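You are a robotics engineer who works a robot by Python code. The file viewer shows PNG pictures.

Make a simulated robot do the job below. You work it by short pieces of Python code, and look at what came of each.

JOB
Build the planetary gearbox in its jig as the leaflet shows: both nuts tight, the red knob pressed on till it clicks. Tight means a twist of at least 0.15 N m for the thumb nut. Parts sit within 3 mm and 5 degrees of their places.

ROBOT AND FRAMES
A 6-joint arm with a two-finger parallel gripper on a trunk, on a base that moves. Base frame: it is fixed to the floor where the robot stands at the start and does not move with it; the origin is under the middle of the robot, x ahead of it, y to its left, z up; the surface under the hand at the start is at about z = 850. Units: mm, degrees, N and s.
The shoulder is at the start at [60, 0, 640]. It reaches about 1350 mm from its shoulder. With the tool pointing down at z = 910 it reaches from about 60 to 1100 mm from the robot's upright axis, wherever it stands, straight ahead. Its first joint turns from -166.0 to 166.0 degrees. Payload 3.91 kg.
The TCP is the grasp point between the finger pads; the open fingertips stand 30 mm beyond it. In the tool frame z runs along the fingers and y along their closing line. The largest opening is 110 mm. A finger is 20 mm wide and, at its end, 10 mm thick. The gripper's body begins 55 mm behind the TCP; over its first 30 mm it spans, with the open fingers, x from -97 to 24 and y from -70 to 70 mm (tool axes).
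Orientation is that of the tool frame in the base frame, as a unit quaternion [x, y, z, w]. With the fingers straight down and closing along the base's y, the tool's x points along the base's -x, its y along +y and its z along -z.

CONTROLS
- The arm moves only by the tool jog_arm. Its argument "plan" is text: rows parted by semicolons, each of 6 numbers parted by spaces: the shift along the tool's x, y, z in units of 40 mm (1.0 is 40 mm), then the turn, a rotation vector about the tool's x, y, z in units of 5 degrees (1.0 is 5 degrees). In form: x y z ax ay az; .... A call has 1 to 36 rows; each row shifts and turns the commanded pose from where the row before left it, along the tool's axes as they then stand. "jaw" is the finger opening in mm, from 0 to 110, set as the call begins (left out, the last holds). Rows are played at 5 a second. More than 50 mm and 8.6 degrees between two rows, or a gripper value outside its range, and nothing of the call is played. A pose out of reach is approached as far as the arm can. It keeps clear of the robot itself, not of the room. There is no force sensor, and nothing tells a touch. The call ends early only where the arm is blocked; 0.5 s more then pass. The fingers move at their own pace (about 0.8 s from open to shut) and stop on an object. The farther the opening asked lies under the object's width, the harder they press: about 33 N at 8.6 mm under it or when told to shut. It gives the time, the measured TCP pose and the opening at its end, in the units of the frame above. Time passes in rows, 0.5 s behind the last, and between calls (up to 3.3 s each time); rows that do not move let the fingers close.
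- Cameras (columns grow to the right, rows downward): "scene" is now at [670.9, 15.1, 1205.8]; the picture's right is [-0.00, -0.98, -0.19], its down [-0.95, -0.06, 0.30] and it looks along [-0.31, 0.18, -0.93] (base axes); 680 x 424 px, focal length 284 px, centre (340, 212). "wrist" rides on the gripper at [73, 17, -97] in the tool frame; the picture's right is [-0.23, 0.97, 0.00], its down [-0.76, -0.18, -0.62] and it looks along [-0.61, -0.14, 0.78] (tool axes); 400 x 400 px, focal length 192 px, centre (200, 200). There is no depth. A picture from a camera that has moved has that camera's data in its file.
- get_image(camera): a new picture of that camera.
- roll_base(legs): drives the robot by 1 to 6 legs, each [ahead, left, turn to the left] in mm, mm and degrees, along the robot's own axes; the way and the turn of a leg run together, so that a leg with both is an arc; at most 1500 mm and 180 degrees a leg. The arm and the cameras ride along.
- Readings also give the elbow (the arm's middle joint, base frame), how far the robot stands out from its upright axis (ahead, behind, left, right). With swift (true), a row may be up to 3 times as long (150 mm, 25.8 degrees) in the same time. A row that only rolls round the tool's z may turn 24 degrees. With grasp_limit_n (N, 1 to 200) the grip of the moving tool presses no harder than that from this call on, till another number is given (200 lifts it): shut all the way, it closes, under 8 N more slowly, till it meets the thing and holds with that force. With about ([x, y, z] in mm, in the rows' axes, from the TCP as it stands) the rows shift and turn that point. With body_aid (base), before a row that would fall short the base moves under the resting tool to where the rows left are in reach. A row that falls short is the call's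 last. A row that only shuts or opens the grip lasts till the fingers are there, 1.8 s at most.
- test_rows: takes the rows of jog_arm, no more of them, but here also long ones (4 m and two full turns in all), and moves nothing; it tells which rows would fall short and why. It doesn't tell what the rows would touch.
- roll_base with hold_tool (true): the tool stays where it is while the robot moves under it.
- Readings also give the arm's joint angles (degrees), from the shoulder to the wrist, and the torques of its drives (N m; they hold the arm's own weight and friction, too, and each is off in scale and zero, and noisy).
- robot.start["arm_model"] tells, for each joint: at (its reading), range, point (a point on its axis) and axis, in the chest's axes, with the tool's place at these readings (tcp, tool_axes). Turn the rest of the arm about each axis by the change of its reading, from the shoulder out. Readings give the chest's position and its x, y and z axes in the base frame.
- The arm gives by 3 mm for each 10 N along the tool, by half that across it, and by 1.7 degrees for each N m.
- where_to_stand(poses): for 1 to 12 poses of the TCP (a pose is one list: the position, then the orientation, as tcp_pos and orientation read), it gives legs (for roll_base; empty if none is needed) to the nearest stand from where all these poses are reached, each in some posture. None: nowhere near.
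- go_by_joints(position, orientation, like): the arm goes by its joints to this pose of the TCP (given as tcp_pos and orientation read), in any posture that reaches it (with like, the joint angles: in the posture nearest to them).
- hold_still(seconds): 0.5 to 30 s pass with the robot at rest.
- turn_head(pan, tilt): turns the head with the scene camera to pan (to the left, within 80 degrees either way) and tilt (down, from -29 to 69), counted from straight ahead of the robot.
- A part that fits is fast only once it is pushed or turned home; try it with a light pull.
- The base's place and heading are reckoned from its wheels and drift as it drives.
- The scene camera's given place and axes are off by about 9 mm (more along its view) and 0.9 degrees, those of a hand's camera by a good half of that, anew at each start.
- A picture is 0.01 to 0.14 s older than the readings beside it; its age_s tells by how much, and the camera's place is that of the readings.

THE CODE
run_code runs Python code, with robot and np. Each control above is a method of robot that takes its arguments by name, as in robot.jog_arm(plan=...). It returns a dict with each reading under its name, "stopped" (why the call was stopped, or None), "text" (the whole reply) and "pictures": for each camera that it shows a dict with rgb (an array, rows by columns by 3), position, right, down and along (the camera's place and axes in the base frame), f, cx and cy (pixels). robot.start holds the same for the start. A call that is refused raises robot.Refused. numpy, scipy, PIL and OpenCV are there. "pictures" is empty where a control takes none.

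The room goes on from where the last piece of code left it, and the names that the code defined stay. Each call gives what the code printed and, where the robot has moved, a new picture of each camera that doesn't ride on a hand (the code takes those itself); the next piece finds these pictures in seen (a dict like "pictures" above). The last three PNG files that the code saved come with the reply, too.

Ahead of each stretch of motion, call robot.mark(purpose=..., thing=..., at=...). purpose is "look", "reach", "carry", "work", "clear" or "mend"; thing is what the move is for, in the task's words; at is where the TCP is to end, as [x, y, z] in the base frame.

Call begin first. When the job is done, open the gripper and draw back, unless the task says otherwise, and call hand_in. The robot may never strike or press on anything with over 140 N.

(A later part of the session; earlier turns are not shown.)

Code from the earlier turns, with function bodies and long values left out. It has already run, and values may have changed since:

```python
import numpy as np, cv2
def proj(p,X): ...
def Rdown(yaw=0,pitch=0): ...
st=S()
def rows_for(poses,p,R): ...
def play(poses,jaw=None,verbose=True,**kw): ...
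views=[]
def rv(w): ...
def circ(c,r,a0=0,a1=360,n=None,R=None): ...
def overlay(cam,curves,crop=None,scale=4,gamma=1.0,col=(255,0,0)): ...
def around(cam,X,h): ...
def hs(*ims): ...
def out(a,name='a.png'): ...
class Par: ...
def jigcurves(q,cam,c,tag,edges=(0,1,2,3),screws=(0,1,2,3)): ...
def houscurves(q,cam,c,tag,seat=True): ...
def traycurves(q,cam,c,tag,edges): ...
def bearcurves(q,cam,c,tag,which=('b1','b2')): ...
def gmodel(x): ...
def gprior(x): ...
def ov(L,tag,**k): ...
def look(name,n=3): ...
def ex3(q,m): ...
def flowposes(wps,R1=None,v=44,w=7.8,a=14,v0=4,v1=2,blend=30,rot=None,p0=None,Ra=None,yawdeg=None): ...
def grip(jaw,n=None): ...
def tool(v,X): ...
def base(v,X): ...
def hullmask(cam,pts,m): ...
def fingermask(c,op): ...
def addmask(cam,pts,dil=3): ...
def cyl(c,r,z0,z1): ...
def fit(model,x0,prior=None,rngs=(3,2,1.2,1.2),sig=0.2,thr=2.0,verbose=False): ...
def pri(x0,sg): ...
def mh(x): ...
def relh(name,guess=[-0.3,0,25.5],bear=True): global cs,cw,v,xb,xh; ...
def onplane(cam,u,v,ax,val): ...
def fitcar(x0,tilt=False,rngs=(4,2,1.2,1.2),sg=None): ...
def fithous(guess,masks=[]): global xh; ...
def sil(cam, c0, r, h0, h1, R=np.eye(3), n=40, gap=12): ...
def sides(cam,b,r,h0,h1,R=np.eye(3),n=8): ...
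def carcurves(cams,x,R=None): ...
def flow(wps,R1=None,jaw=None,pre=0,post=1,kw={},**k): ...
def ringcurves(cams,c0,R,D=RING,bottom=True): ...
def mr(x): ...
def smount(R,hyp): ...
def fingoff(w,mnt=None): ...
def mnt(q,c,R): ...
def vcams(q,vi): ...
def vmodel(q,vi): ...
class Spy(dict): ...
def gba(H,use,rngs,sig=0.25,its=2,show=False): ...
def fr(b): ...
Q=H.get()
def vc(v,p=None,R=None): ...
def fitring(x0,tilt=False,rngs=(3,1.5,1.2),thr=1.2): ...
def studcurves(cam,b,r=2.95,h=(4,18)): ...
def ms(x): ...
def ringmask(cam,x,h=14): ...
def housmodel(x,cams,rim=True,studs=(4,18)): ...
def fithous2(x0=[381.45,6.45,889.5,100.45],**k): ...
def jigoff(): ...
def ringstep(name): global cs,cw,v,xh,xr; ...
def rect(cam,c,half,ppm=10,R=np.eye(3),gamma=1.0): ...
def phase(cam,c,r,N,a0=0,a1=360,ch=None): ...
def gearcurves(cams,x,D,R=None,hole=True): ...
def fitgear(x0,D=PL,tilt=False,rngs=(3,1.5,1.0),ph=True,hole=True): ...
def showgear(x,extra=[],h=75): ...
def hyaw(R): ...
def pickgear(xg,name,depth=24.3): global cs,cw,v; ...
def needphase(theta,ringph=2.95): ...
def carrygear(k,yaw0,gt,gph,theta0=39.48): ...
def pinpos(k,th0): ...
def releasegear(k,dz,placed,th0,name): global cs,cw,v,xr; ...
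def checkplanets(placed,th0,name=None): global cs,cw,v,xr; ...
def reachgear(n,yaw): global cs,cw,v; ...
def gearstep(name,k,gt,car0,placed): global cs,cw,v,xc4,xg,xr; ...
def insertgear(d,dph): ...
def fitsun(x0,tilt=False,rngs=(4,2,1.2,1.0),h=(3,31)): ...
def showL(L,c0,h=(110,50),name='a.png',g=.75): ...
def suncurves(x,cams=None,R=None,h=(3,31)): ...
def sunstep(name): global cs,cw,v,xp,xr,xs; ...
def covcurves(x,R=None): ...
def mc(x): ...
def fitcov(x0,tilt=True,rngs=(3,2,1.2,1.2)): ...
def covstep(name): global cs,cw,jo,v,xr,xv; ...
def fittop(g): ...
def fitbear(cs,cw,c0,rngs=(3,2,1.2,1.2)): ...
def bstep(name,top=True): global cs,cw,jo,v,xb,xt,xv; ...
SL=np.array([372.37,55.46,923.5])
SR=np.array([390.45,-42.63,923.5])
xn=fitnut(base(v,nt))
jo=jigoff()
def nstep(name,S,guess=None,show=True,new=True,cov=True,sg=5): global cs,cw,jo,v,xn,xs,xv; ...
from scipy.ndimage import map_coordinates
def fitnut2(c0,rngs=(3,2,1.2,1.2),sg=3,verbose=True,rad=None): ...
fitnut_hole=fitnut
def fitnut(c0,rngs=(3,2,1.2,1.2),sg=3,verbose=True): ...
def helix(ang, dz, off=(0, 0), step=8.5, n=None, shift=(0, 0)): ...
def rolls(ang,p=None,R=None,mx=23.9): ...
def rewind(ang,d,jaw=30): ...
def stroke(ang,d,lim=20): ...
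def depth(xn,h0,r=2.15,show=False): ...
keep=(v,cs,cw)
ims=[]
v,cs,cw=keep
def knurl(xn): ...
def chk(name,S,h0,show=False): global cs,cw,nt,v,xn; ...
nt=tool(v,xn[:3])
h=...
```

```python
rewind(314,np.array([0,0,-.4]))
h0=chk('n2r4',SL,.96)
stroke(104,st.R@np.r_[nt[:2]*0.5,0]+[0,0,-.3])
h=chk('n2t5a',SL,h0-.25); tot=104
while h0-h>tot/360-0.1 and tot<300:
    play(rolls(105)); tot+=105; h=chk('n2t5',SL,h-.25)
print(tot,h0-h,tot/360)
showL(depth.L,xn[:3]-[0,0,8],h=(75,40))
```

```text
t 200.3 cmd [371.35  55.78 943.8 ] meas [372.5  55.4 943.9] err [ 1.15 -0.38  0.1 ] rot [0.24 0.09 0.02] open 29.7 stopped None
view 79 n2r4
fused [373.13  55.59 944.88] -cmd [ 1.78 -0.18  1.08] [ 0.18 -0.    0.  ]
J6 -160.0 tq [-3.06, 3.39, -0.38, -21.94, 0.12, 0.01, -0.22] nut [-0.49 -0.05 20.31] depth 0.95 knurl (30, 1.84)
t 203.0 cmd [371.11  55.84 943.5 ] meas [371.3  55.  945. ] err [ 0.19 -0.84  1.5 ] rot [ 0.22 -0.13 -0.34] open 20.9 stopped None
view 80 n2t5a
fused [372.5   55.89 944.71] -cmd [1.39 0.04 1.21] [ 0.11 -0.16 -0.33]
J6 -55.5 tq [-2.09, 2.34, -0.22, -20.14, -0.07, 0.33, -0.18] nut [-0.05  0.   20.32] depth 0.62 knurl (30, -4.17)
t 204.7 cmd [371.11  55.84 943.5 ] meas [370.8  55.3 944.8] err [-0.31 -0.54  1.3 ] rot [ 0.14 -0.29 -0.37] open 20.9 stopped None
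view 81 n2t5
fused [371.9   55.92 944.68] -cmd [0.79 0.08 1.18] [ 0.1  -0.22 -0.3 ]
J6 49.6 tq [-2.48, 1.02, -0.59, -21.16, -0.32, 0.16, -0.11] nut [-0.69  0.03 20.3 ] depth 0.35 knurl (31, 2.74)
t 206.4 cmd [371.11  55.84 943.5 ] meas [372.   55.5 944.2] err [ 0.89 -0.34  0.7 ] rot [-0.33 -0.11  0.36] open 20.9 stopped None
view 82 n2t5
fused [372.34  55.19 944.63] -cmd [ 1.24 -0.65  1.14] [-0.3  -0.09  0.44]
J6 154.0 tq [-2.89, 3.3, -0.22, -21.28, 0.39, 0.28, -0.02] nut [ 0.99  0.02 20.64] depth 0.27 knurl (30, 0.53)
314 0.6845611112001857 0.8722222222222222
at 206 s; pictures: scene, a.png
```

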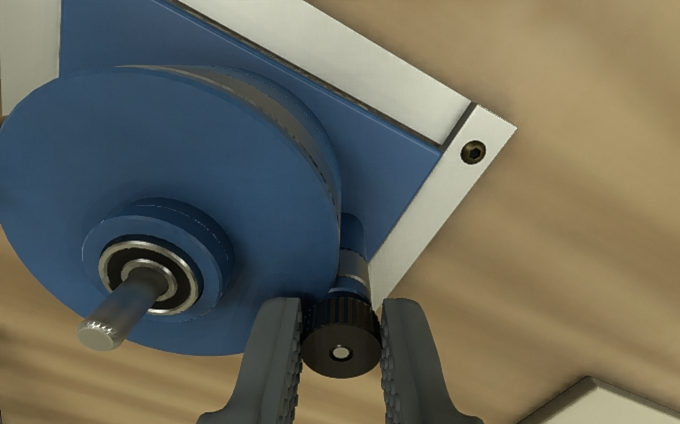

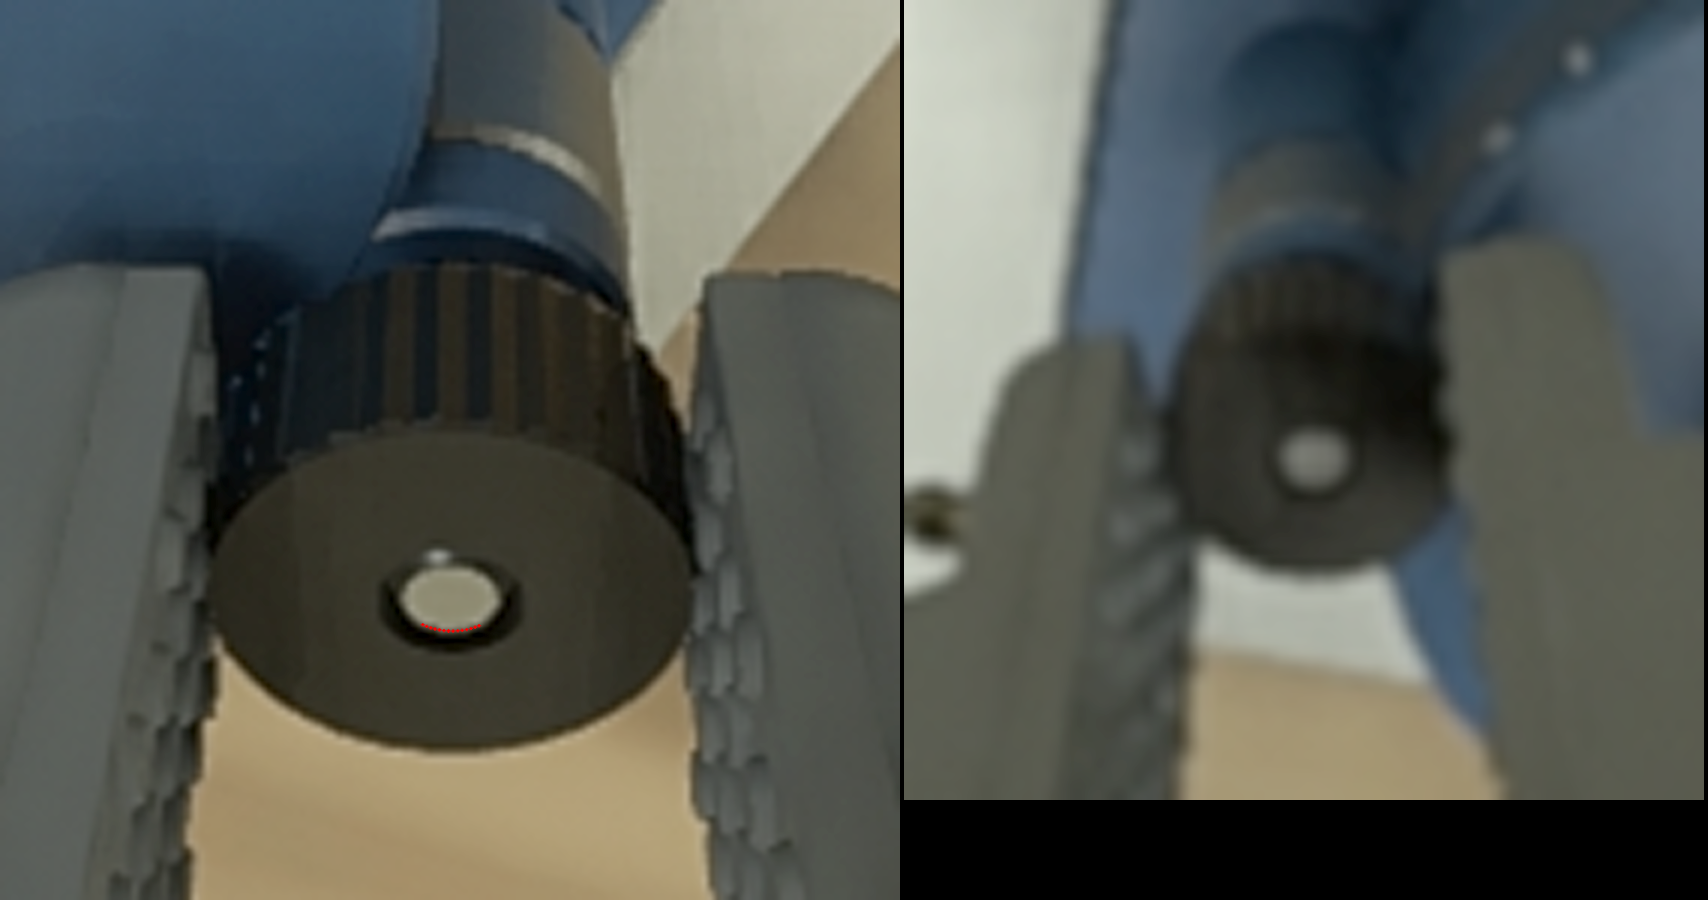

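```python
def tq(n=8):
    T=[]
    for _ in range(n):
        r=robot.get_image(camera='wrist')
        if 'joint torques' not in r: print(r.keys()); return None
        T.append(r['joint torques'])
    T=np.array(T); print('tq mean',T.mean(0),'sd',T.std(0),'clock',r['clock']); return T.mean(0)
t0=tq()
print([ (round(r['joint angles'][-1]),r['joint torques'][-1]) for p,R,r in st.log[-22:]])
```

```text
dict_keys(['stopped', 'text', 'taken', 'pictures'])
[(16, -0.17), (-37, -0.08), (-37, -0.08), (-36, -0.21), (-37, -0.1), (-158, -0.13), (-158, -0.17), (-158, -0.25), (-158, -0.25), (-158, -0.05), (148, -0.38), (-160, 0.07), (154, -0.2), (-160, -0.27), (154, -0.21), (-160, -0.1), (-3, -0.22), (154, -0.21), (-160, -0.22), (-56, -0.18), (50, -0.11), (154, -0.02)]
at 206 s; pictures: none, as the robot has not moved
```

```python
p,R=st.p,st.R
r=play([(p,R)]*2+[(p,R@rv([0,0,a])) for a in(3,6.5,10)],jaw=0,grasp_limit_n=200)
h=chk('n2tight',SL,.27)
def tqs(n=3):
    T=[st.last['joint torques']]
    for _ in range(n): T.append(robot.hold_still(seconds=.5)['joint torques'])
    T=np.array(T); print('J6 torque',T[:,-1],'mean',T.mean(0)); return T
T=tqs(3)
```

```text
t 207.7 cmd [371.11  55.84 943.5 ] meas [372.4  55.9 944.3] err [1.29 0.06 0.8 ] rot [-0.    0.    0.71] open 20.4 stopped None
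view 83 n2tight
fused [372.31  55.82 944.34] -cmd [ 1.2  -0.02  0.84] [-0.04 -0.12  0.75]
J6 163.5 tq [-1.21, 2.57, -0.13, -22.89, 0.23, -0.15, 0.06] nut [ 0.36  0.11 20.63] depth 0.28 knurl (31, 4.39)
J6 torque [ 0.06  0.1   0.01 -0.1 ] mean [ -1.54   2.89   0.23 -23.16   0.09  -0.26   0.02]
at 209 s; pictures: scene
```

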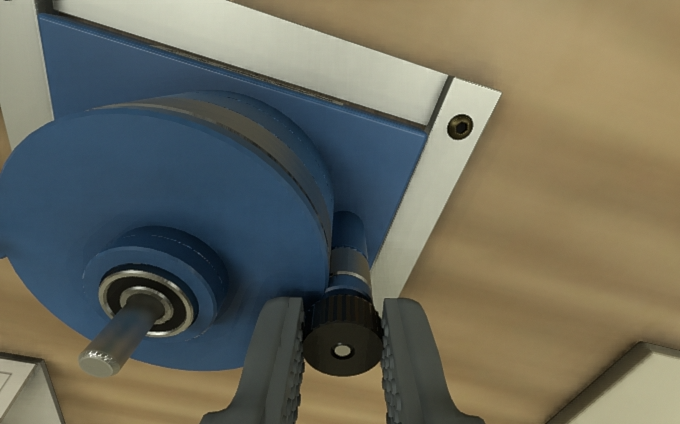

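```python
v,cs,cw=look('n2tight2')
def unroll(i,guess=(0,0,20.5)):
    global v,cs,cw
    v=views[i]; cs,cw=vc(v); y=fitnut(base(v,guess),verbose=False); yw=hyaw(v['R'])
    a=np.linspace(-60,60,1201); hh=np.linspace(-1.5,12.5,140)
    A,H=np.meshgrid(a,hh); X=y[:3]+np.stack([10.8*np.cos(np.radians(A+yw)),10.8*np.sin(np.radians(A+yw)),-H],-1)
    uv=proj(cs,X.reshape(-1,3)).reshape(140,1201,2).astype(np.float32)
    im=cv2.remap(cs['rgb'],uv[...,0]-.5,uv[...,1]-.5,cv2.INTER_CUBIC); im=(255*np.clip(im/110.,0,1)**.8).astype(np.uint8)
    im[:8,::100]=(255,0,0); print(i,v['name'],'yaw %.2f'%yw,'cmd %.2f'%hyaw(v['cR']),knurl(y)); return im
keep=(v,cs,cw)
out(np.vstack([unroll(i) for i in(79,80,81,82,83,84)]),'a.png')
v,cs,cw=keep
```

```text
view 84 n2tight2
fused [372.61  55.84 944.48] -cmd [ 1.5  -0.    0.98] [-0.07 -0.05  0.4 ]
79 n2r4 yaw 170.00 cmd 170.00 (30, 1.84)
80 n2t5a yaw 65.67 cmd 66.00 (30, -4.17)
81 n2t5 yaw -39.30 cmd -39.00 (31, 2.74)
82 n2t5 yaw -143.56 cmd -144.00 (30, 0.53)
83 n2tight yaw -153.25 cmd -154.00 (31, 4.39)
84 n2tight2 yaw -153.60 cmd -154.00 (31, 4.93)
at 209 s; pictures: a.png
```

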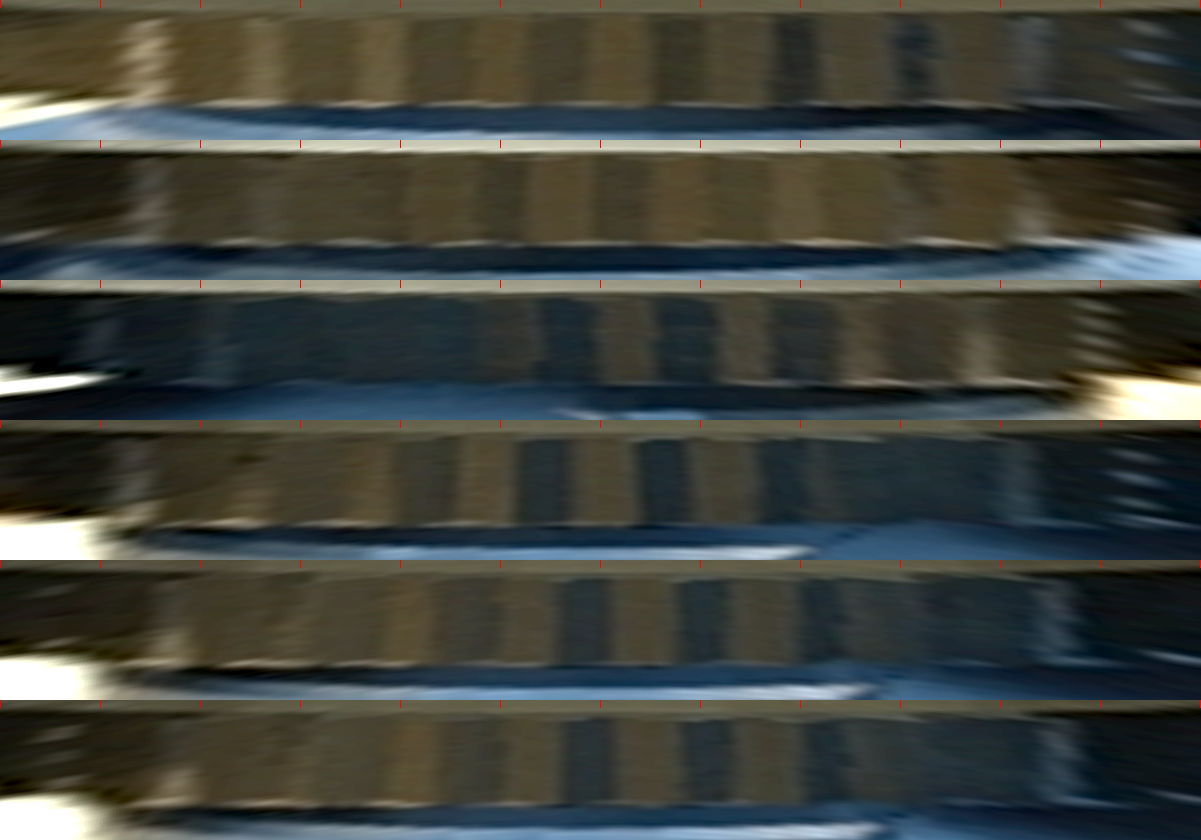

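```python
robot.mark(purpose='clear',thing='first thumb nut',at=[371,56,975])
r=play([(st.p,st.R)],jaw=36)
print(r['joint torques'],r['joint angles'])
v,cs,cw=look('n2rel'); xn=fitnut(base(v,nt),verbose=False); print('depth',depth(xn,.28),knurl(xn),hyaw(v['R']))
N1=np.array(Q['n1'][:3])
robot.mark(purpose='reach',thing='second thumb nut',at=[483.9,400,895])
wps=[[371.1,55.8,990],[N1[0],N1[1],970],[N1[0],N1[1],912]]
flow(wps,Rdown(0),yawdeg=154,jaw=36,blend=[22,45],rot=(15,18),w=8.3,post=2)
print(hyaw(st.R),st.last['joint angles'],st.last['joint torques'])
v,cs,cw=look('n1'); xn=fitnut_hole(N1); print(xn,tool(v,xn[:3])); y=fitnut(xn[:3]); print(tool(v,y[:3]))
showL(fitnut.L,xn[:3],h=(60,35))
```

```text
t 209.7 cmd [371.11  55.84 943.5 ] meas [372.   54.3 943.6] err [ 0.89 -1.54  0.1 ] rot [-0.25  0.06  0.13] open 35.5 stopped None
[-1.36, 2.63, 0.5, -20.38, 0.27, -0.01, -0.16] [-10.2, -27.3, 0.0, 126.0, -0.1, 81.3, 164.0]
view 85 n2rel
fused [372.57  55.35 944.18] -cmd [ 1.46 -0.49  0.68] [-0.17  0.02  0.24]
depth 0.3065923207895419 (30, 5.08) -153.75920505361393
t 215.3 cmd [483.92 399.98 912.  ] meas [486.2 400.8 913.8] err [2.28 0.82 1.8 ] rot [-0.23 -0.11 -0.11] open 35.5 stopped None
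-9.705942270461659e-14 [-43.4, -0.2, 0.0, 106.9, -0.2, 73.3, 43.6] [-2.13, -22.08, -0.42, -22.77, 0.17, -0.11, -0.25]
view 86 n1
fused [485.87 400.3  913.48] -cmd [1.95 0.32 1.48] [-0.2  -0.02 -0.09]
!hs:32/32 0.03 | !hw:20/20 0.05
[484.54 399.83 874.57   3.15   2.88] [ 1.34 -0.33 38.91]
!hs:32/32 0.04 | !o1:16/16 0.06 | !o2:16/16 0.08 | !ow:14/14 0.04 | !ow2:11/11 0.10
[ 1.34 -0.33 38.9 ]
at 215 s; pictures: scene, a.png
```

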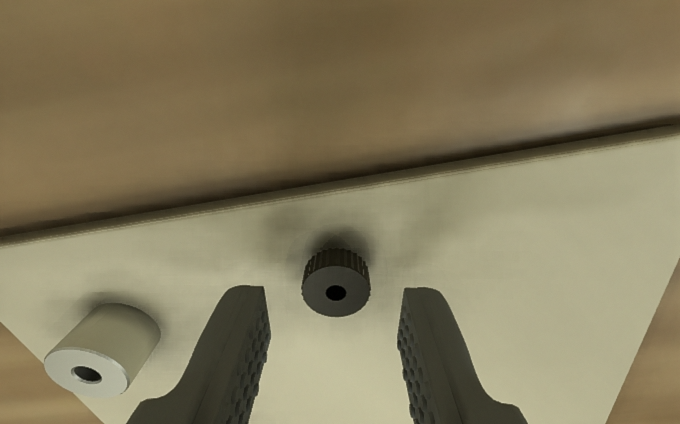

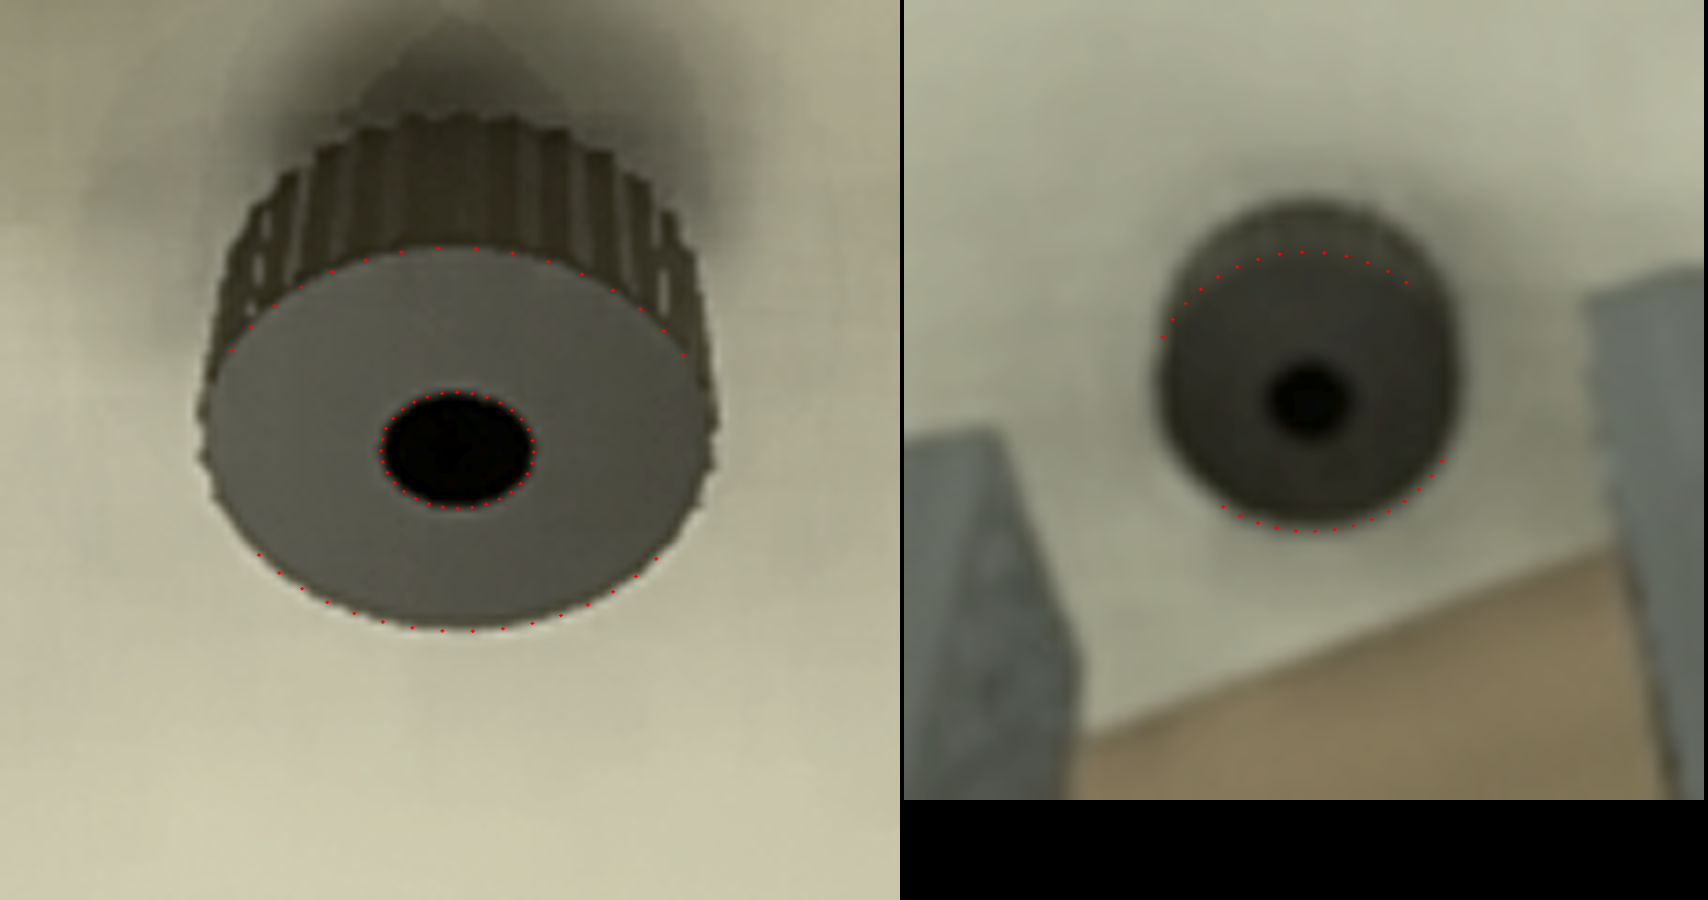

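```python
d=np.array([-.5,-.3,-18.2]); p1=st.p+d
flow([st.p+[d[0],d[1],-7],p1],blend=6,a=6,v0=4,v1=1.5,jaw=31,post=2)
v,cs,cw=look('n1pre'); xn=fitnut(base(v,[0,0,20.7])); nt=tool(v,xn[:3]); print(nt)
if abs(nt[0])>0.6:
    p1=st.p+st.R@np.r_[nt[:2]*.55,0]; play([(p1,st.R)]*4,jaw=0,grasp_limit_n=20)
else: grip(0,20)
v,cs,cw=look('n1held'); xn=fitnut(base(v,[0,0,20.7])); nt=tool(v,xn[:3]); print(nt)
```

```text
t 216.4 cmd [483.42 399.68 893.8 ] meas [483.5 400.2 894.3] err [0.08 0.52 0.5 ] rot [-0.34  0.   -0.11] open 31.4 stopped None
view 87 n1pre
fused [484.5  400.27 894.91] -cmd [1.08 0.59 1.11] [-0.25  0.08 -0.09]
!hs:32/32 0.07 | !o1:16/16 0.07 | !o2:16/16 0.07 | !ow:14/14 0.13 | !ow2:12/12 0.25
[ 0.05  0.19 21.03]
t 217.4 cmd [483.42 399.68 893.8 ] meas [483.7 400.1 894.7] err [0.28 0.42 0.9 ] rot [-0.11  0.   -0.11] open 20.7 stopped None
view 88 n1held
fused [484.66 400.16 895.29] -cmd [1.24 0.48 1.49] [-0.17  0.13 -0.09]
!hs:32/32 0.05 | !o1:15/15 0.07 | !o2:16/16 0.06 | !ow:14/14 0.11 | !ow2:11/12 0.17
[ 0.01 -0.03 21.38]
at 217 s; pictures: scene
```

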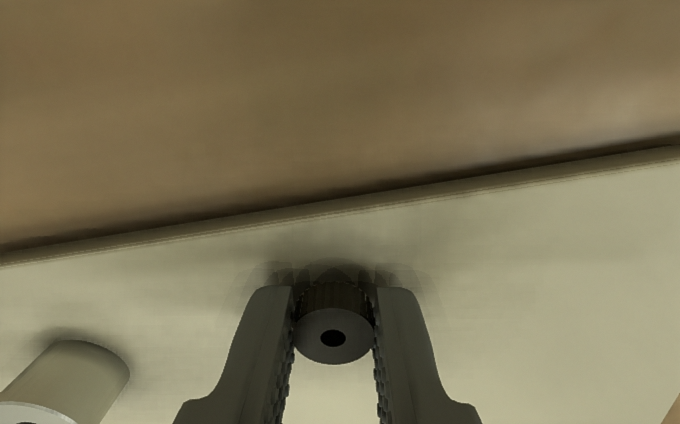

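```python
R1=Rdown(155); tgt=SR+[0,0,2.5]-R1@(nt+[0,0,14])-[.8,0,.8]
wps=[st.p+[0,0,85],[tgt[0],tgt[1],996],tgt]
kw=dict(blend=[50,20],rot=(15,15),a=11,w=8.3,yawdeg=155)
ps=flowposes(wps,R1,**kw)
rows,_,_=rows_for(ps,st.p,st.R); print(len(ps),robot.test_rows(plan='; '.join(rows))['text'][:300]); print(np.round([p for p,_ in ps[-8:]],1))
robot.mark(purpose='carry',thing='second thumb nut',at=[float(tgt[0]),float(tgt[1]),948])
flow(wps,R1,post=2,**kw)
nstep('n1over',SR)
```

```text
23 every row is in reach
[[419.1  96.4 990.6]
 [413.9  72.  991.5]
 [408.4  45.9 992.6]
 [402.3  16.9 993.7]
 [395.2 -16.5 995. ]
 [390.  -41.  985.8]
 [389.6 -42.7 967.9]
 [389.6 -42.7 960.6]]
t 223.3 cmd [389.63 -42.65 960.58] meas [389.6 -43.1 960.9] err [-0.03 -0.45  0.32] rot [-0.27 -0.17 -0.18] open 20.7 stopped None
view 89 n1over
fused [389.98 -43.06 961.09] -cmd [ 0.35 -0.41  0.51] [-0.23 -0.22 -0.11]
J -162.2 tq [-3.08, 1.11, -0.44, -21.37, 0.41, 0.2, -0.15]
nut in tool [-0.07  0.07 21.23] [ 3.2  10.48 10.34 10.08 10.69]
ssc0:3/7 0.60 | ssc1:0/0 -1.00 | ssc2:10/12 0.16 | ssc3:0/0 -1.00 | wsc0:12/12 0.26 | wsc1:12/12 0.08 | wsc2:12/12 0.14 | wsc3:0/0 -1.00
jig off [-0.1  -0.42  0.09 -0.04]
st:4/4 0.09 | st:5/5 0.11
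stud(map)-nut [  0.38   0.12 -16.26] stud(seen)-nut [1.01 0.26] nut top in map 939.7642910994197
o:14/24 0.49 | o:23/28 0.34 | lug0:2/2 0.38 | hole0:4/4 0.22 | lug1:6/6 0.14 | hole1:3/5 0.36 | o:14/15 0.10 | o:6/16 0.55 | lug0:3/3 0.15 | hole0:0/0 -1.00 | lug1:6/7 0.12 | hole1:0/0 -1.00 | bo:11/19 0.32 | bi:0/0 -1.00 | bo:0/0 -1.00 | bi:0/0 -1.00
cover [381.81   6.15 909.75 100.74  -0.03  -0.02] in tool [-28.54 -41.19  51.11]
lug-nut [  1.15   0.3  -30.11]
at 223 s; pictures: scene, a.png
```

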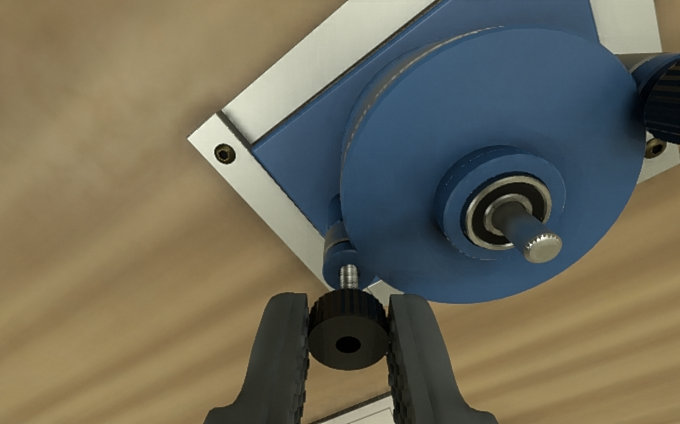

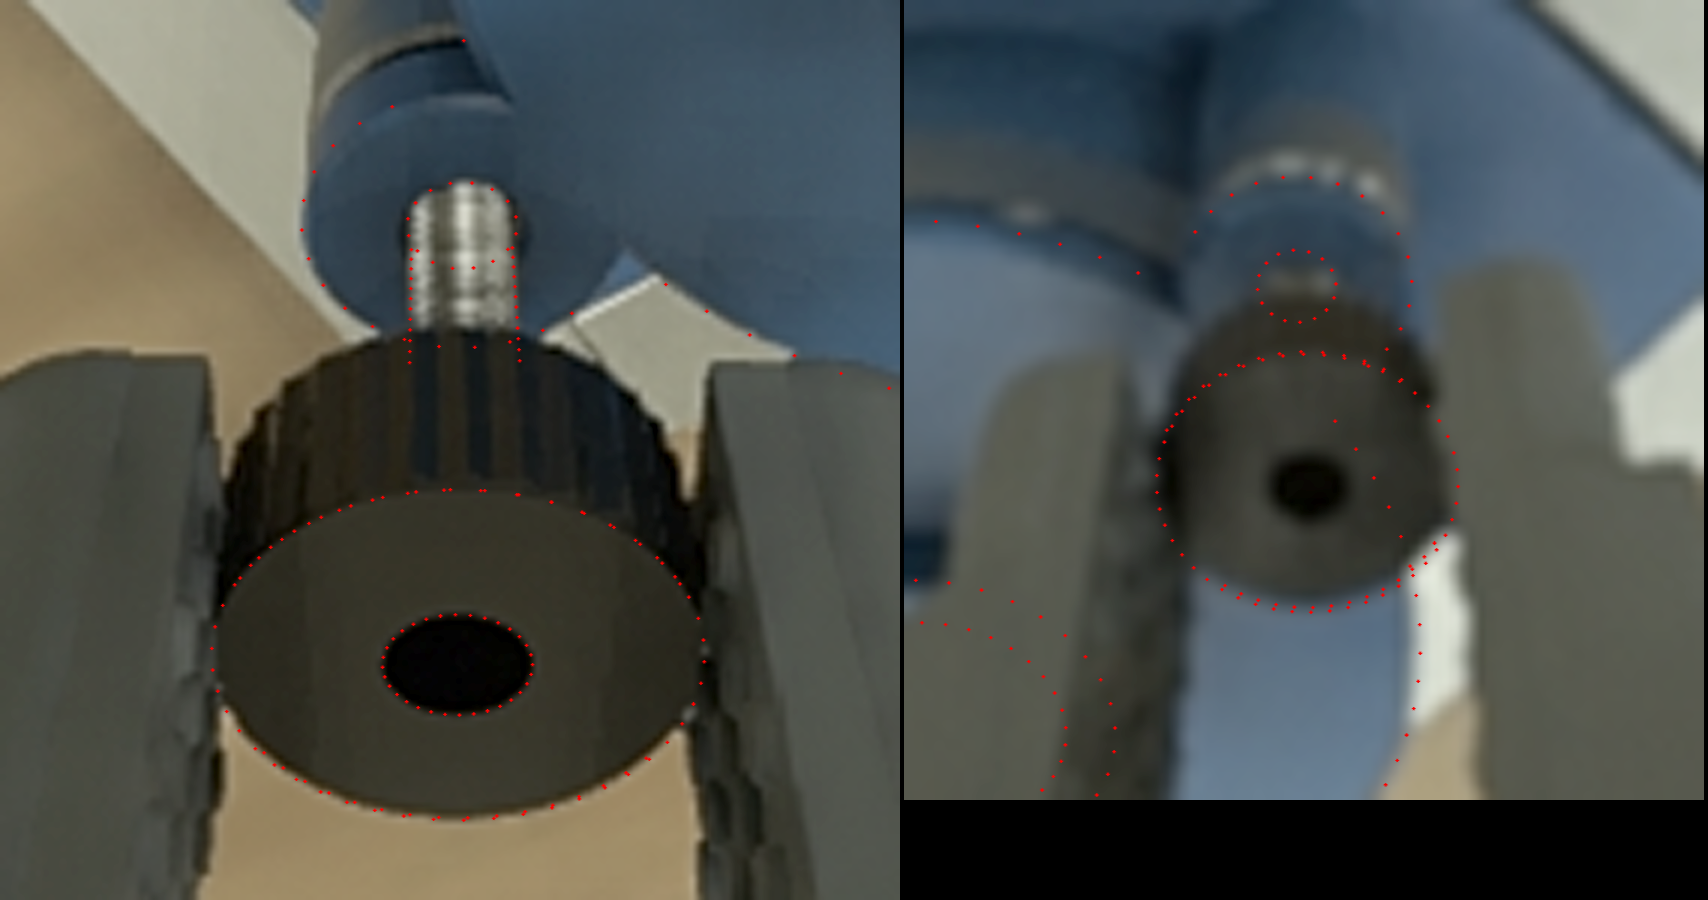

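```python
p0=st.p.copy(); sx=np.array([.7,.2,0])
play([(p0+sx+[0,0,-z],st.R) for z in (.3,1.2,2.5,4,5.5,5.5)])
nstep('n1a',SR)
```

```text
t 225.0 cmd [390.33 -42.45 955.08] meas [389.1 -42.4 954.7] err [-1.23  0.05 -0.38] rot [-0.16 -0.2  -0.18] open 20.7 stopped None
view 90 n1a
fused [390.47 -42.68 955.56] -cmd [ 0.14 -0.23  0.48] [-0.17 -0.24 -0.13]
J -162.2 tq [-1.55, 0.79, 0.38, -21.41, 0.33, -0.07, -0.24]
nut in tool [-0.1   0.07 21.21] [ 3.2  10.48 10.34 10.08 10.68]
ssc0:4/6 0.37 | ssc1:0/0 -1.00 | ssc2:10/12 0.14 | ssc3:0/0 -1.00 | wsc0:12/12 0.09 | wsc1:12/12 0.09 | wsc2:12/12 0.17 | wsc3:0/0 -1.00
jig off [ 0.03 -0.46 -0.27 -0.1 ]
st:0/0 -1.00 | st:0/0 -1.00
stud(map)-nut [  0.04  -0.32 -11.12] stud(seen)-nut [ 0.04 -0.32] nut top in map 934.6227159152737
o:14/24 0.41 | o:9/25 0.72 | lug0:0/0 -1.00 | hole0:0/0 -1.00 | lug1:5/5 0.07 | hole1:2/4 0.60 | o:12/14 0.13 | o:9/13 0.40 | lug0:2/4 0.41 | hole0:0/0 -1.00 | lug1:4/7 0.27 | hole1:0/0 -1.00 | bo:11/19 0.34 | bi:0/0 -1.00 | bo:0/0 -1.00 | bi:0/0 -1.00
cover [381.78   6.11 909.52 100.9   -0.02  -0.03] in tool [-28.82 -40.53  45.86]
lug-nut [  0.77  -0.12 -24.83]
at 225 s; pictures: scene, a.png
```

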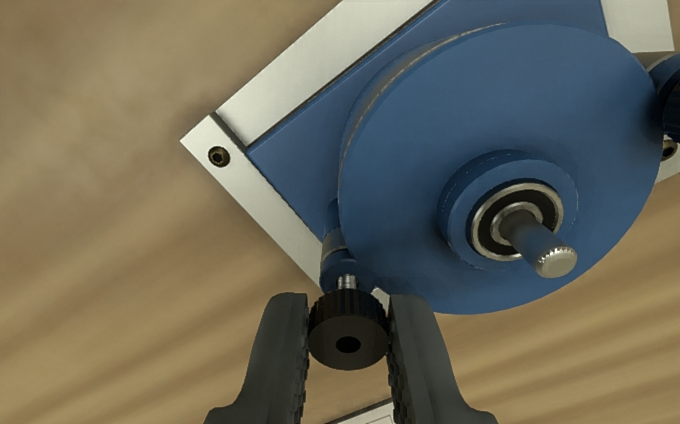

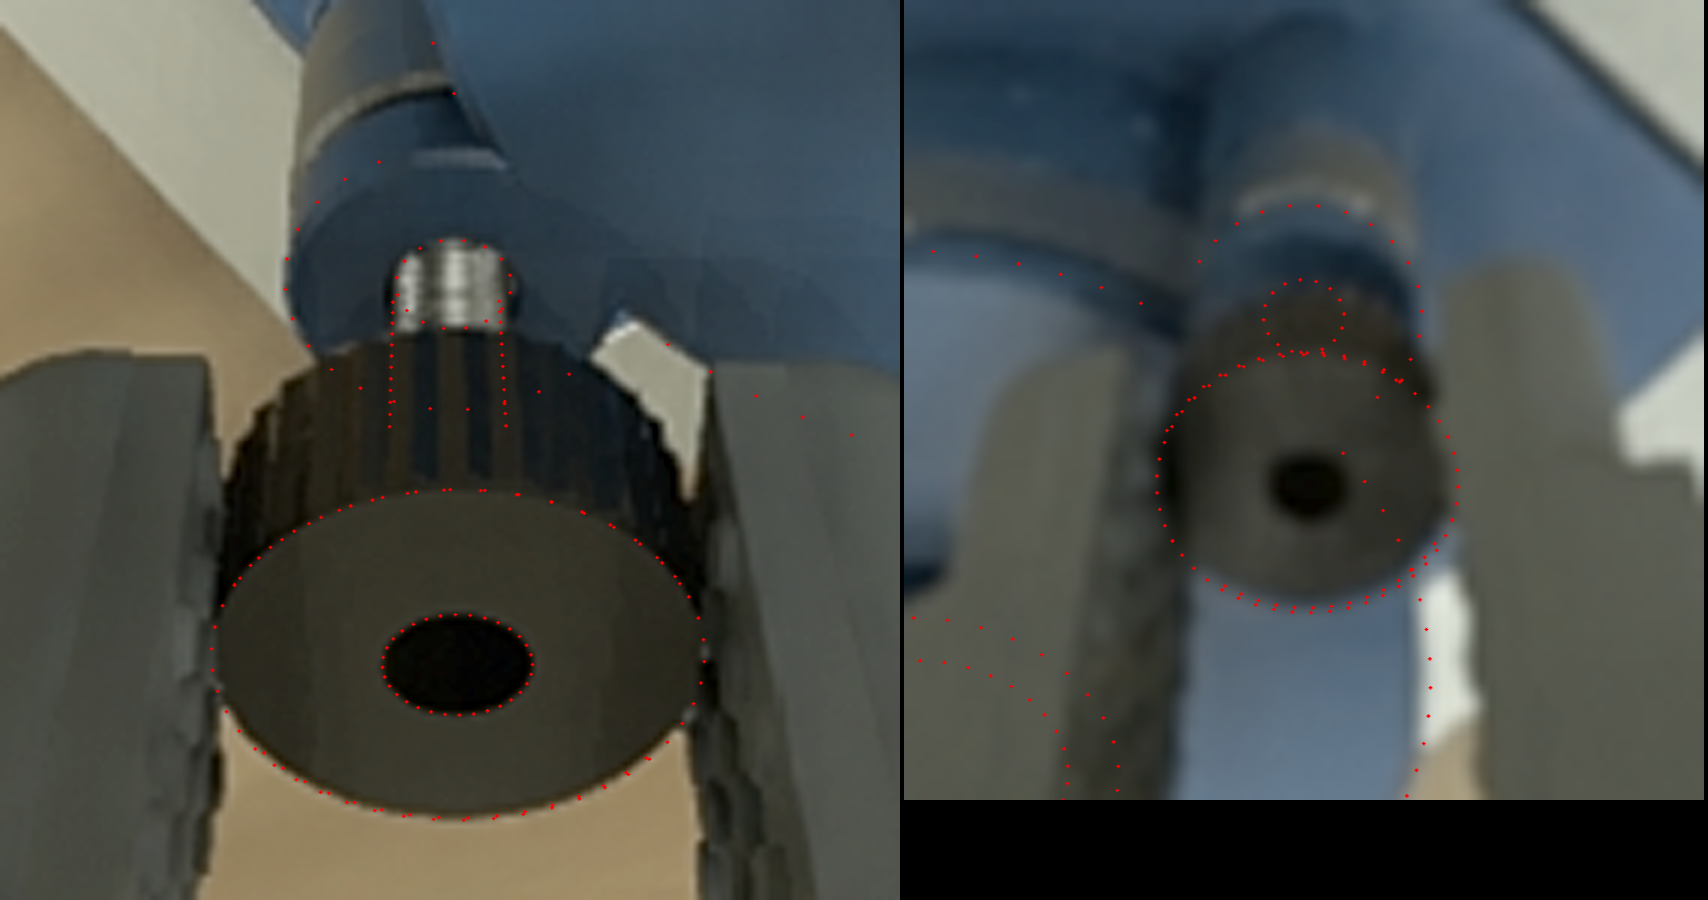

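```python
p0=st.p.copy(); sx=np.array([.25,-.1,0])
play([(p0+sx+[0,0,-z],st.R) for z in (1.5,3.3,5,6.3,7.3,7.3)])
nstep('n1b',SR)
```

```text
t 226.2 cmd [390.58 -42.55 947.78] meas [390.1 -42.5 950.5] err [-0.48  0.05  2.72] rot [-0.25 -0.06 -0.18] open 20.7 stopped None
view 91 n1b
fused [390.37 -42.37 949.79] -cmd [-0.21  0.18  2.01] [-0.2  -0.15 -0.12]
J -162.1 tq [-2.5, 2.28, -0.16, -20.91, 0.53, -0.66, -0.34]
nut in tool [-0.1   0.09 21.47] [ 3.19 10.46 10.32 10.09 10.68]
ssc0:0/0 -1.00 | ssc1:0/0 -1.00 | ssc2:10/12 0.11 | ssc3:0/0 -1.00 | wsc0:12/12 0.11 | wsc1:12/12 0.06 | wsc2:12/12 0.19 | wsc3:0/0 -1.00
jig off [-0.27 -0.48 -0.02  0.04]
st:0/0 -1.00 | st:0/0 -1.00
stud(map)-nut [-0.12 -0.62 -4.84] stud(seen)-nut [-0.12 -0.62] nut top in map 928.3421047888949
o:17/27 0.38 | o:6/8 0.32 | lug0:0/0 -1.00 | hole0:0/0 -1.00 | lug1:2/2 0.23 | hole1:0/0 -1.00 | o:17/17 0.10 | o:7/15 0.50 | lug0:0/5 0.84 | hole0:0/0 -1.00 | lug1:2/2 0.32 | hole1:0/0 -1.00 | bo:9/17 0.48 | bi:0/0 -1.00 | bo:0/0 -1.00 | bi:0/0 -1.00
cover [381.81   6.44 909.74  99.77  -0.01  -0.01] in tool [-28.62 -40.64  39.86]
lug-nut [ -0.02  -0.25 -18.58]
at 226 s; pictures: scene, a.png
```

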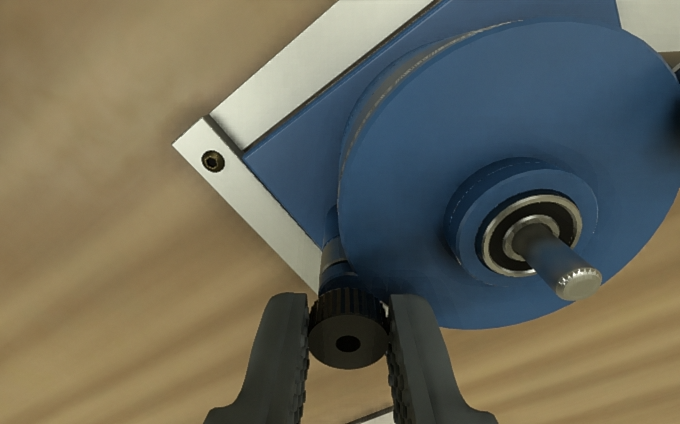

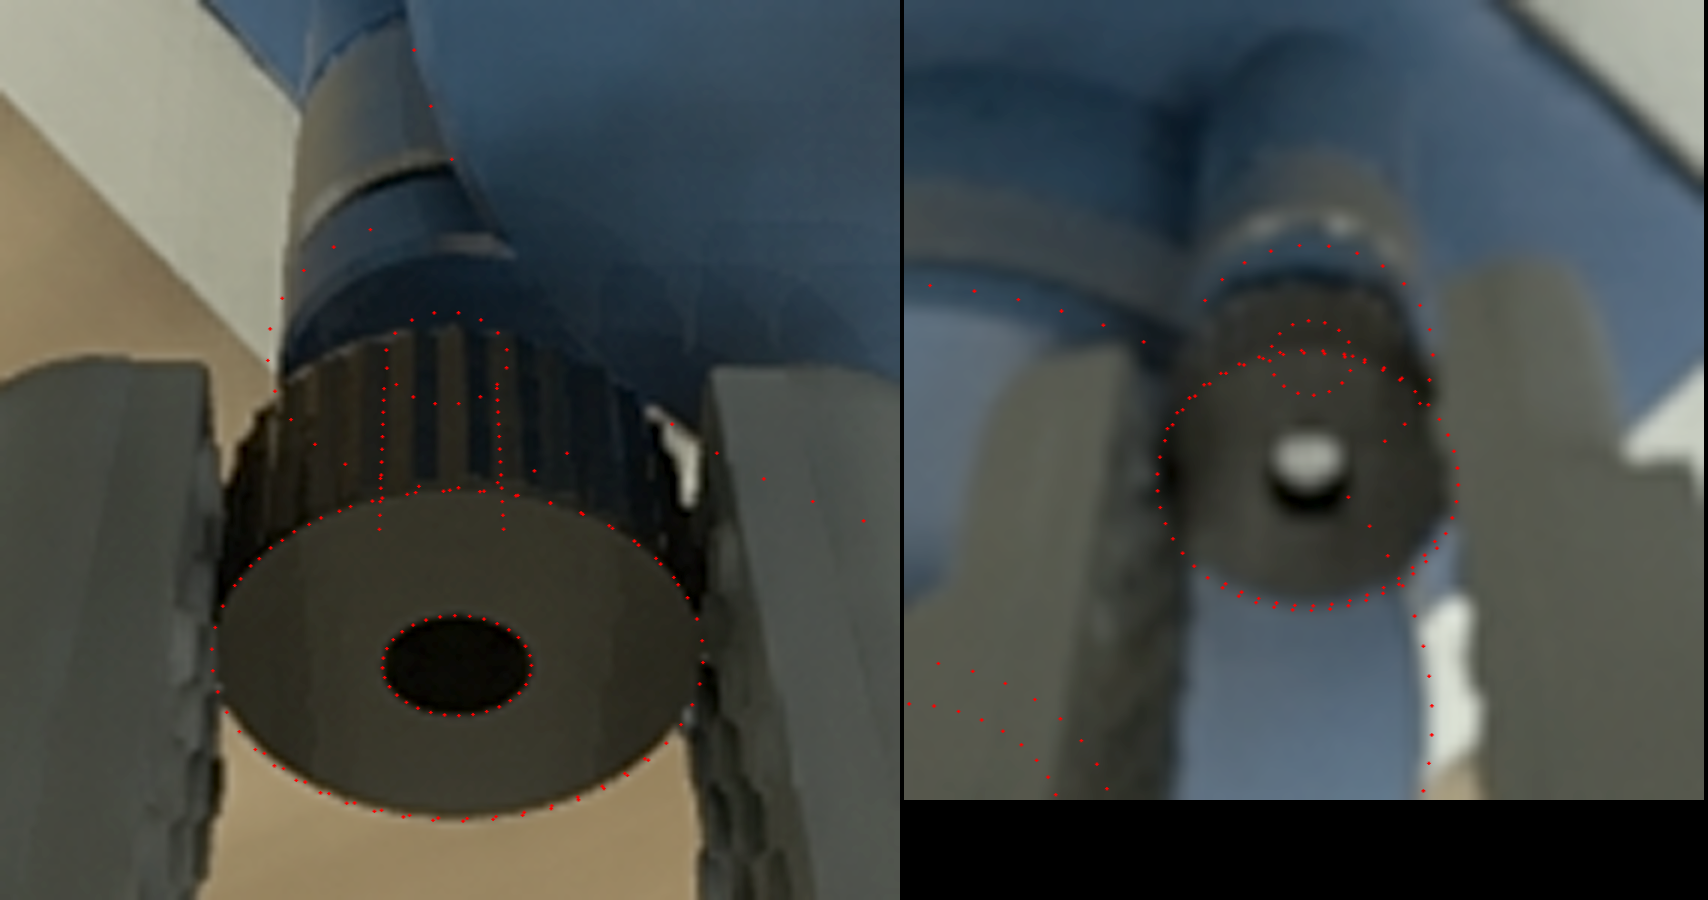

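```python
robot.mark(purpose='work',thing='second thumb nut',at=[390.5,-42.6,944.5])
play(rolls(322,mx=19))
nt=tool(v,xn[:3]); nstep('n1t1',SR,cov=False)
```

```text
t 230.3 cmd [390.58 -42.55 947.78] meas [390.6 -42.7 948.8] err [ 0.02 -0.15  1.02] rot [-0.23 -0.03 -0.26] open 20.7 stopped None
view 92 n1t1
fused [390.87 -42.66 949.07] -cmd [ 0.29 -0.11  1.3 ] [-0.14 -0.03 -0.19]
J 159.9 tq [-3.08, 2.15, -0.21, -22.6, 0.18, -0.59, -0.2]
nut in tool [ 0.07  0.09 21.49] [ 3.2  10.48 10.33 10.08 10.69]
ssc0:3/3 0.16 | ssc1:0/0 -1.00 | ssc2:10/12 0.24 | ssc3:3/3 0.32 | wsc0:12/12 0.10 | wsc1:12/12 0.09 | wsc2:0/0 -1.00 | wsc3:9/11 0.20
jig off [ 0.68 -0.62  0.1  -0.5 ]
st:0/0 -1.00 | st:0/0 -1.00
stud(map)-nut [ 0.16 -0.46 -3.98] stud(seen)-nut [ 0.16 -0.46] nut top in map 927.4838579345779
at 230 s; pictures: scene, a.png
```

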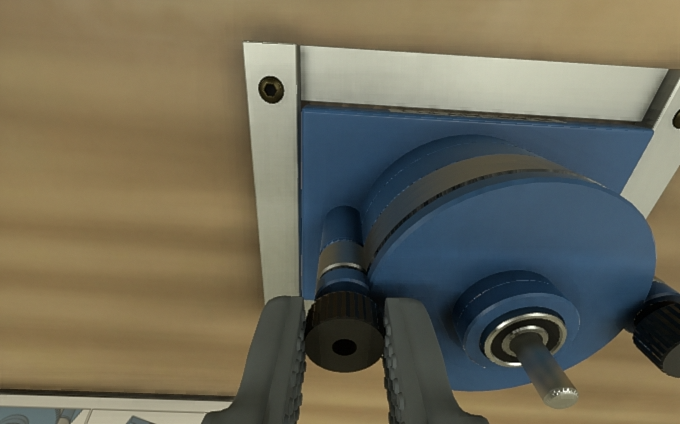

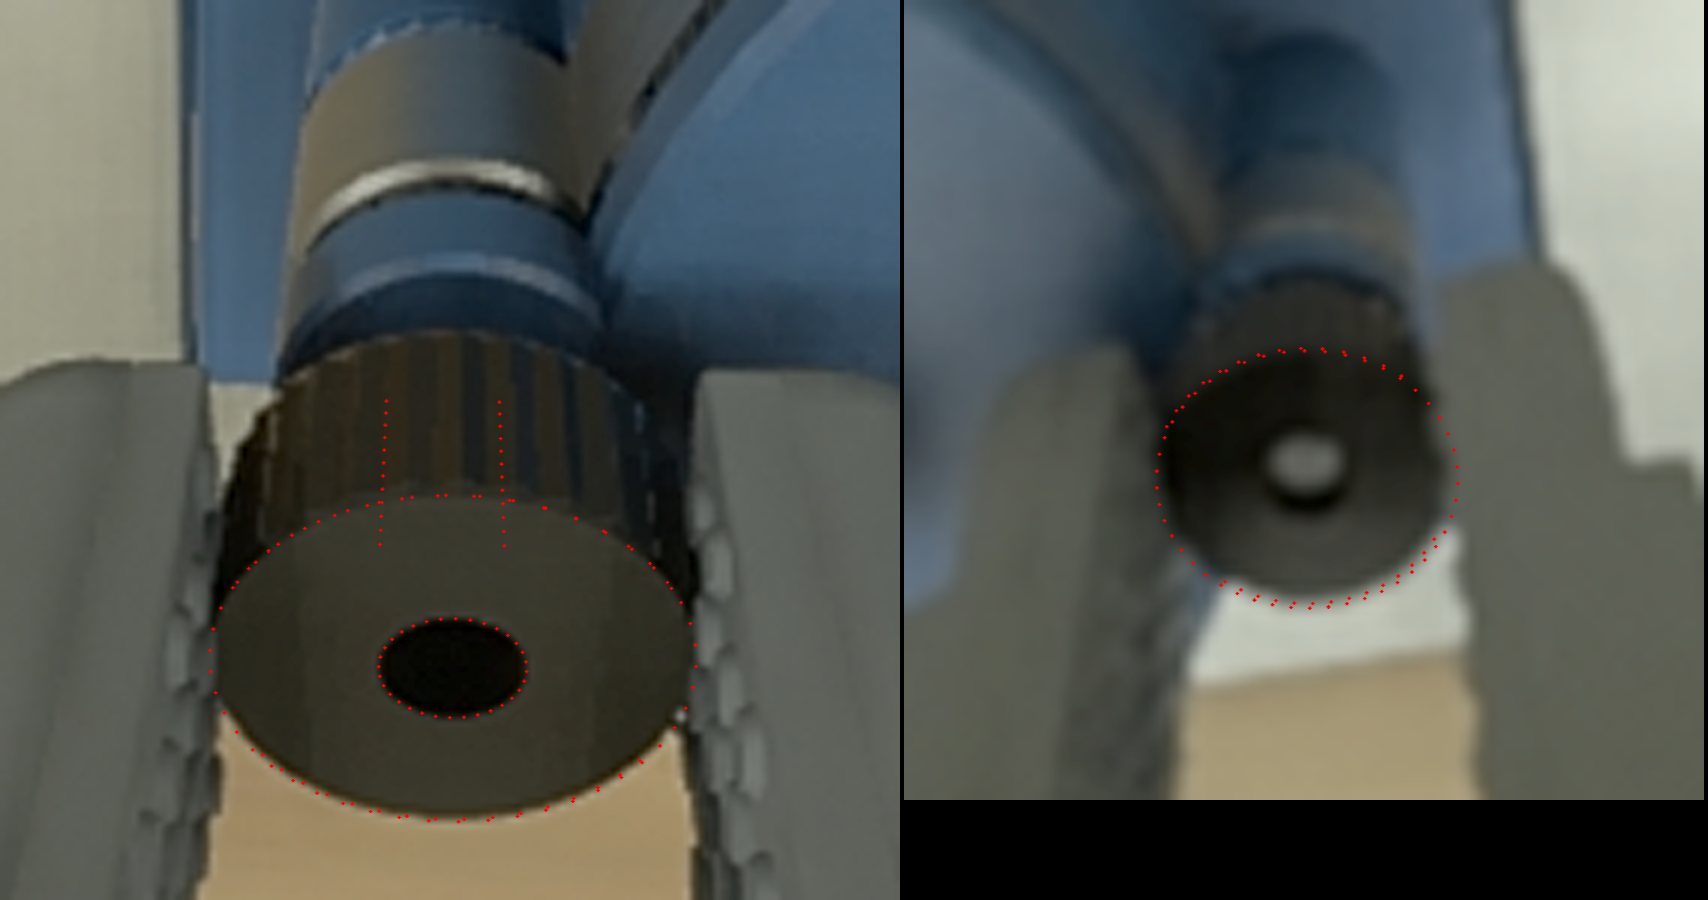

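```python
zt=xn[2]-jo[2]
for k in range(3):
    rewind(322,np.array([0,0,-.45 if k else -.9]))
    v,cs,cw=look('n1r%d'%k); xn=fitnut(base(v,[0,0,21]),verbose=False); nt=tool(v,xn[:3]); print('open: nut',nt)
    assert np.abs(nt[:2]).max()<2 and 19.5<nt[2]<22.5
    stroke(322,st.R@np.r_[nt[:2]*0.5,0]+[0,0,-.4])
    v,cs,cw=look('n1t%d'%(k+2)); xn=fitnut(base(v,[0,0,21]),verbose=False); nt=tool(v,xn[:3]); jo=jigoff(); z=xn[2]-jo[2]
    h=depth(xn,z-923.7); print('== nut',nt,'top %.2f sank %.2f depth %.2f'%(z,zt-z,h),st.last['joint torques'])
    if zt-z<0.55: break
    zt=z
showL(depth.L,xn[:3]-[0,0,8],h=(75,40))
```

```text
t 234.2 cmd [390.58 -42.55 946.88] meas [391.  -42.9 947.3] err [ 0.42 -0.35  0.42] rot [0.02 0.11 0.04] open 29.4 stopped None
view 93 n1r0
fused [390.88 -42.2  947.62] -cmd [0.3  0.35 0.74] [-0.05  0.04  0.02]
open: nut [-0.92  0.47 20.21]
t 238.6 cmd [390.07 -42.57 946.48] meas [390.9 -43.7 946.9] err [ 0.83 -1.13  0.42] rot [ 0.1   0.13 -0.03] open 21.3 stopped None
view 94 n1t2
fused [390.94 -43.2  946.7 ] -cmd [ 0.88 -0.62  0.23] [ 0.11  0.08 -0.03]
ssc0:0/3 0.73 | ssc1:0/0 -1.00 | ssc2:8/12 0.11 | ssc3:2/2 0.13 | wsc0:12/12 0.06 | wsc1:12/12 0.08 | wsc2:0/0 -1.00 | wsc3:8/9 0.21
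jig off [ 0.33 -0.99 -0.27  0.01]
== nut [-0.01  0.05 20.49] top 926.49 sank 1.00 depth 2.68 [-1.79, 1.29, 0.05, -23.59, 0.05, 0.06, -0.2]
t 242.6 cmd [390.07 -42.57 946.03] meas [390.7 -43.5 946.9] err [ 0.63 -0.93  0.87] rot [ 0.2  -0.16  0.29] open 30.3 stopped None
view 95 n1r1
fused [390.47 -42.6  946.94] -cmd [ 0.4  -0.03  0.91] [ 0.15 -0.17  0.29]
open: nut [-0.35  0.11 20.46]
t 247.1 cmd [389.88 -42.55 945.63] meas [390.2 -41.8 945.2] err [ 0.32  0.75 -0.43] rot [-0.06 -0.47 -0.37] open 21.0 stopped None
view 96 n1t3
fused [390.86 -42.4  945.86] -cmd [0.98 0.15 0.23] [-0.12 -0.51 -0.34]
ssc0:1/2 0.49 | ssc1:0/0 -1.00 | ssc2:9/12 0.21 | ssc3:0/0 -1.00 | wsc0:12/12 0.12 | wsc1:12/12 0.21 | wsc2:0/0 -1.00 | wsc3:9/11 0.29
jig off [ 1.1  -0.38 -0.16 -0.94]
== nut [-0.46  0.11 20.71] top 925.31 sank 1.18 depth 1.72 [-2.32, 1.09, -0.51, -21.26, 0.53, 0.64, -0.24]
t 251.0 cmd [389.88 -42.55 945.18] meas [390.1 -43.3 946. ] err [ 0.22 -0.75  0.82] rot [ 0.22 -0.05 -0.07] open 30.1 stopped None
view 97 n1r2
fused [389.76 -42.79 946.21] -cmd [-0.12 -0.24  1.04] [ 0.23 -0.15 -0.06]
open: nut [ 0.04 -0.18 20.54]
t 255.5 cmd [389.94 -42.47 944.78] meas [389.1 -43.6 944.6] err [-0.84 -1.13 -0.18] rot [-0.21 -0.14 -0.14] open 20.7 stopped None
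view 98 n1t4
fused [390.17 -42.61 945.18] -cmd [ 0.23 -0.14  0.4 ] [-0.25 -0.22 -0.13]
ssc0:2/3 0.40 | ssc1:0/0 -1.00 | ssc2:9/12 0.21 | ssc3:0/0 -1.00 | wsc0:12/12 0.06 | wsc1:12/12 0.11 | wsc2:0/0 -1.00 | wsc3:8/9 0.20
jig off [-0.35 -0.5  -0.17 -0.27]
== nut [-0.27  0.11 20.71] top 924.64 sank 0.67 depth 0.85 [-2.56, 0.77, -0.07, -22.77, 0.78, 0.56, -0.12]
at 256 s; pictures: scene, a.png
```

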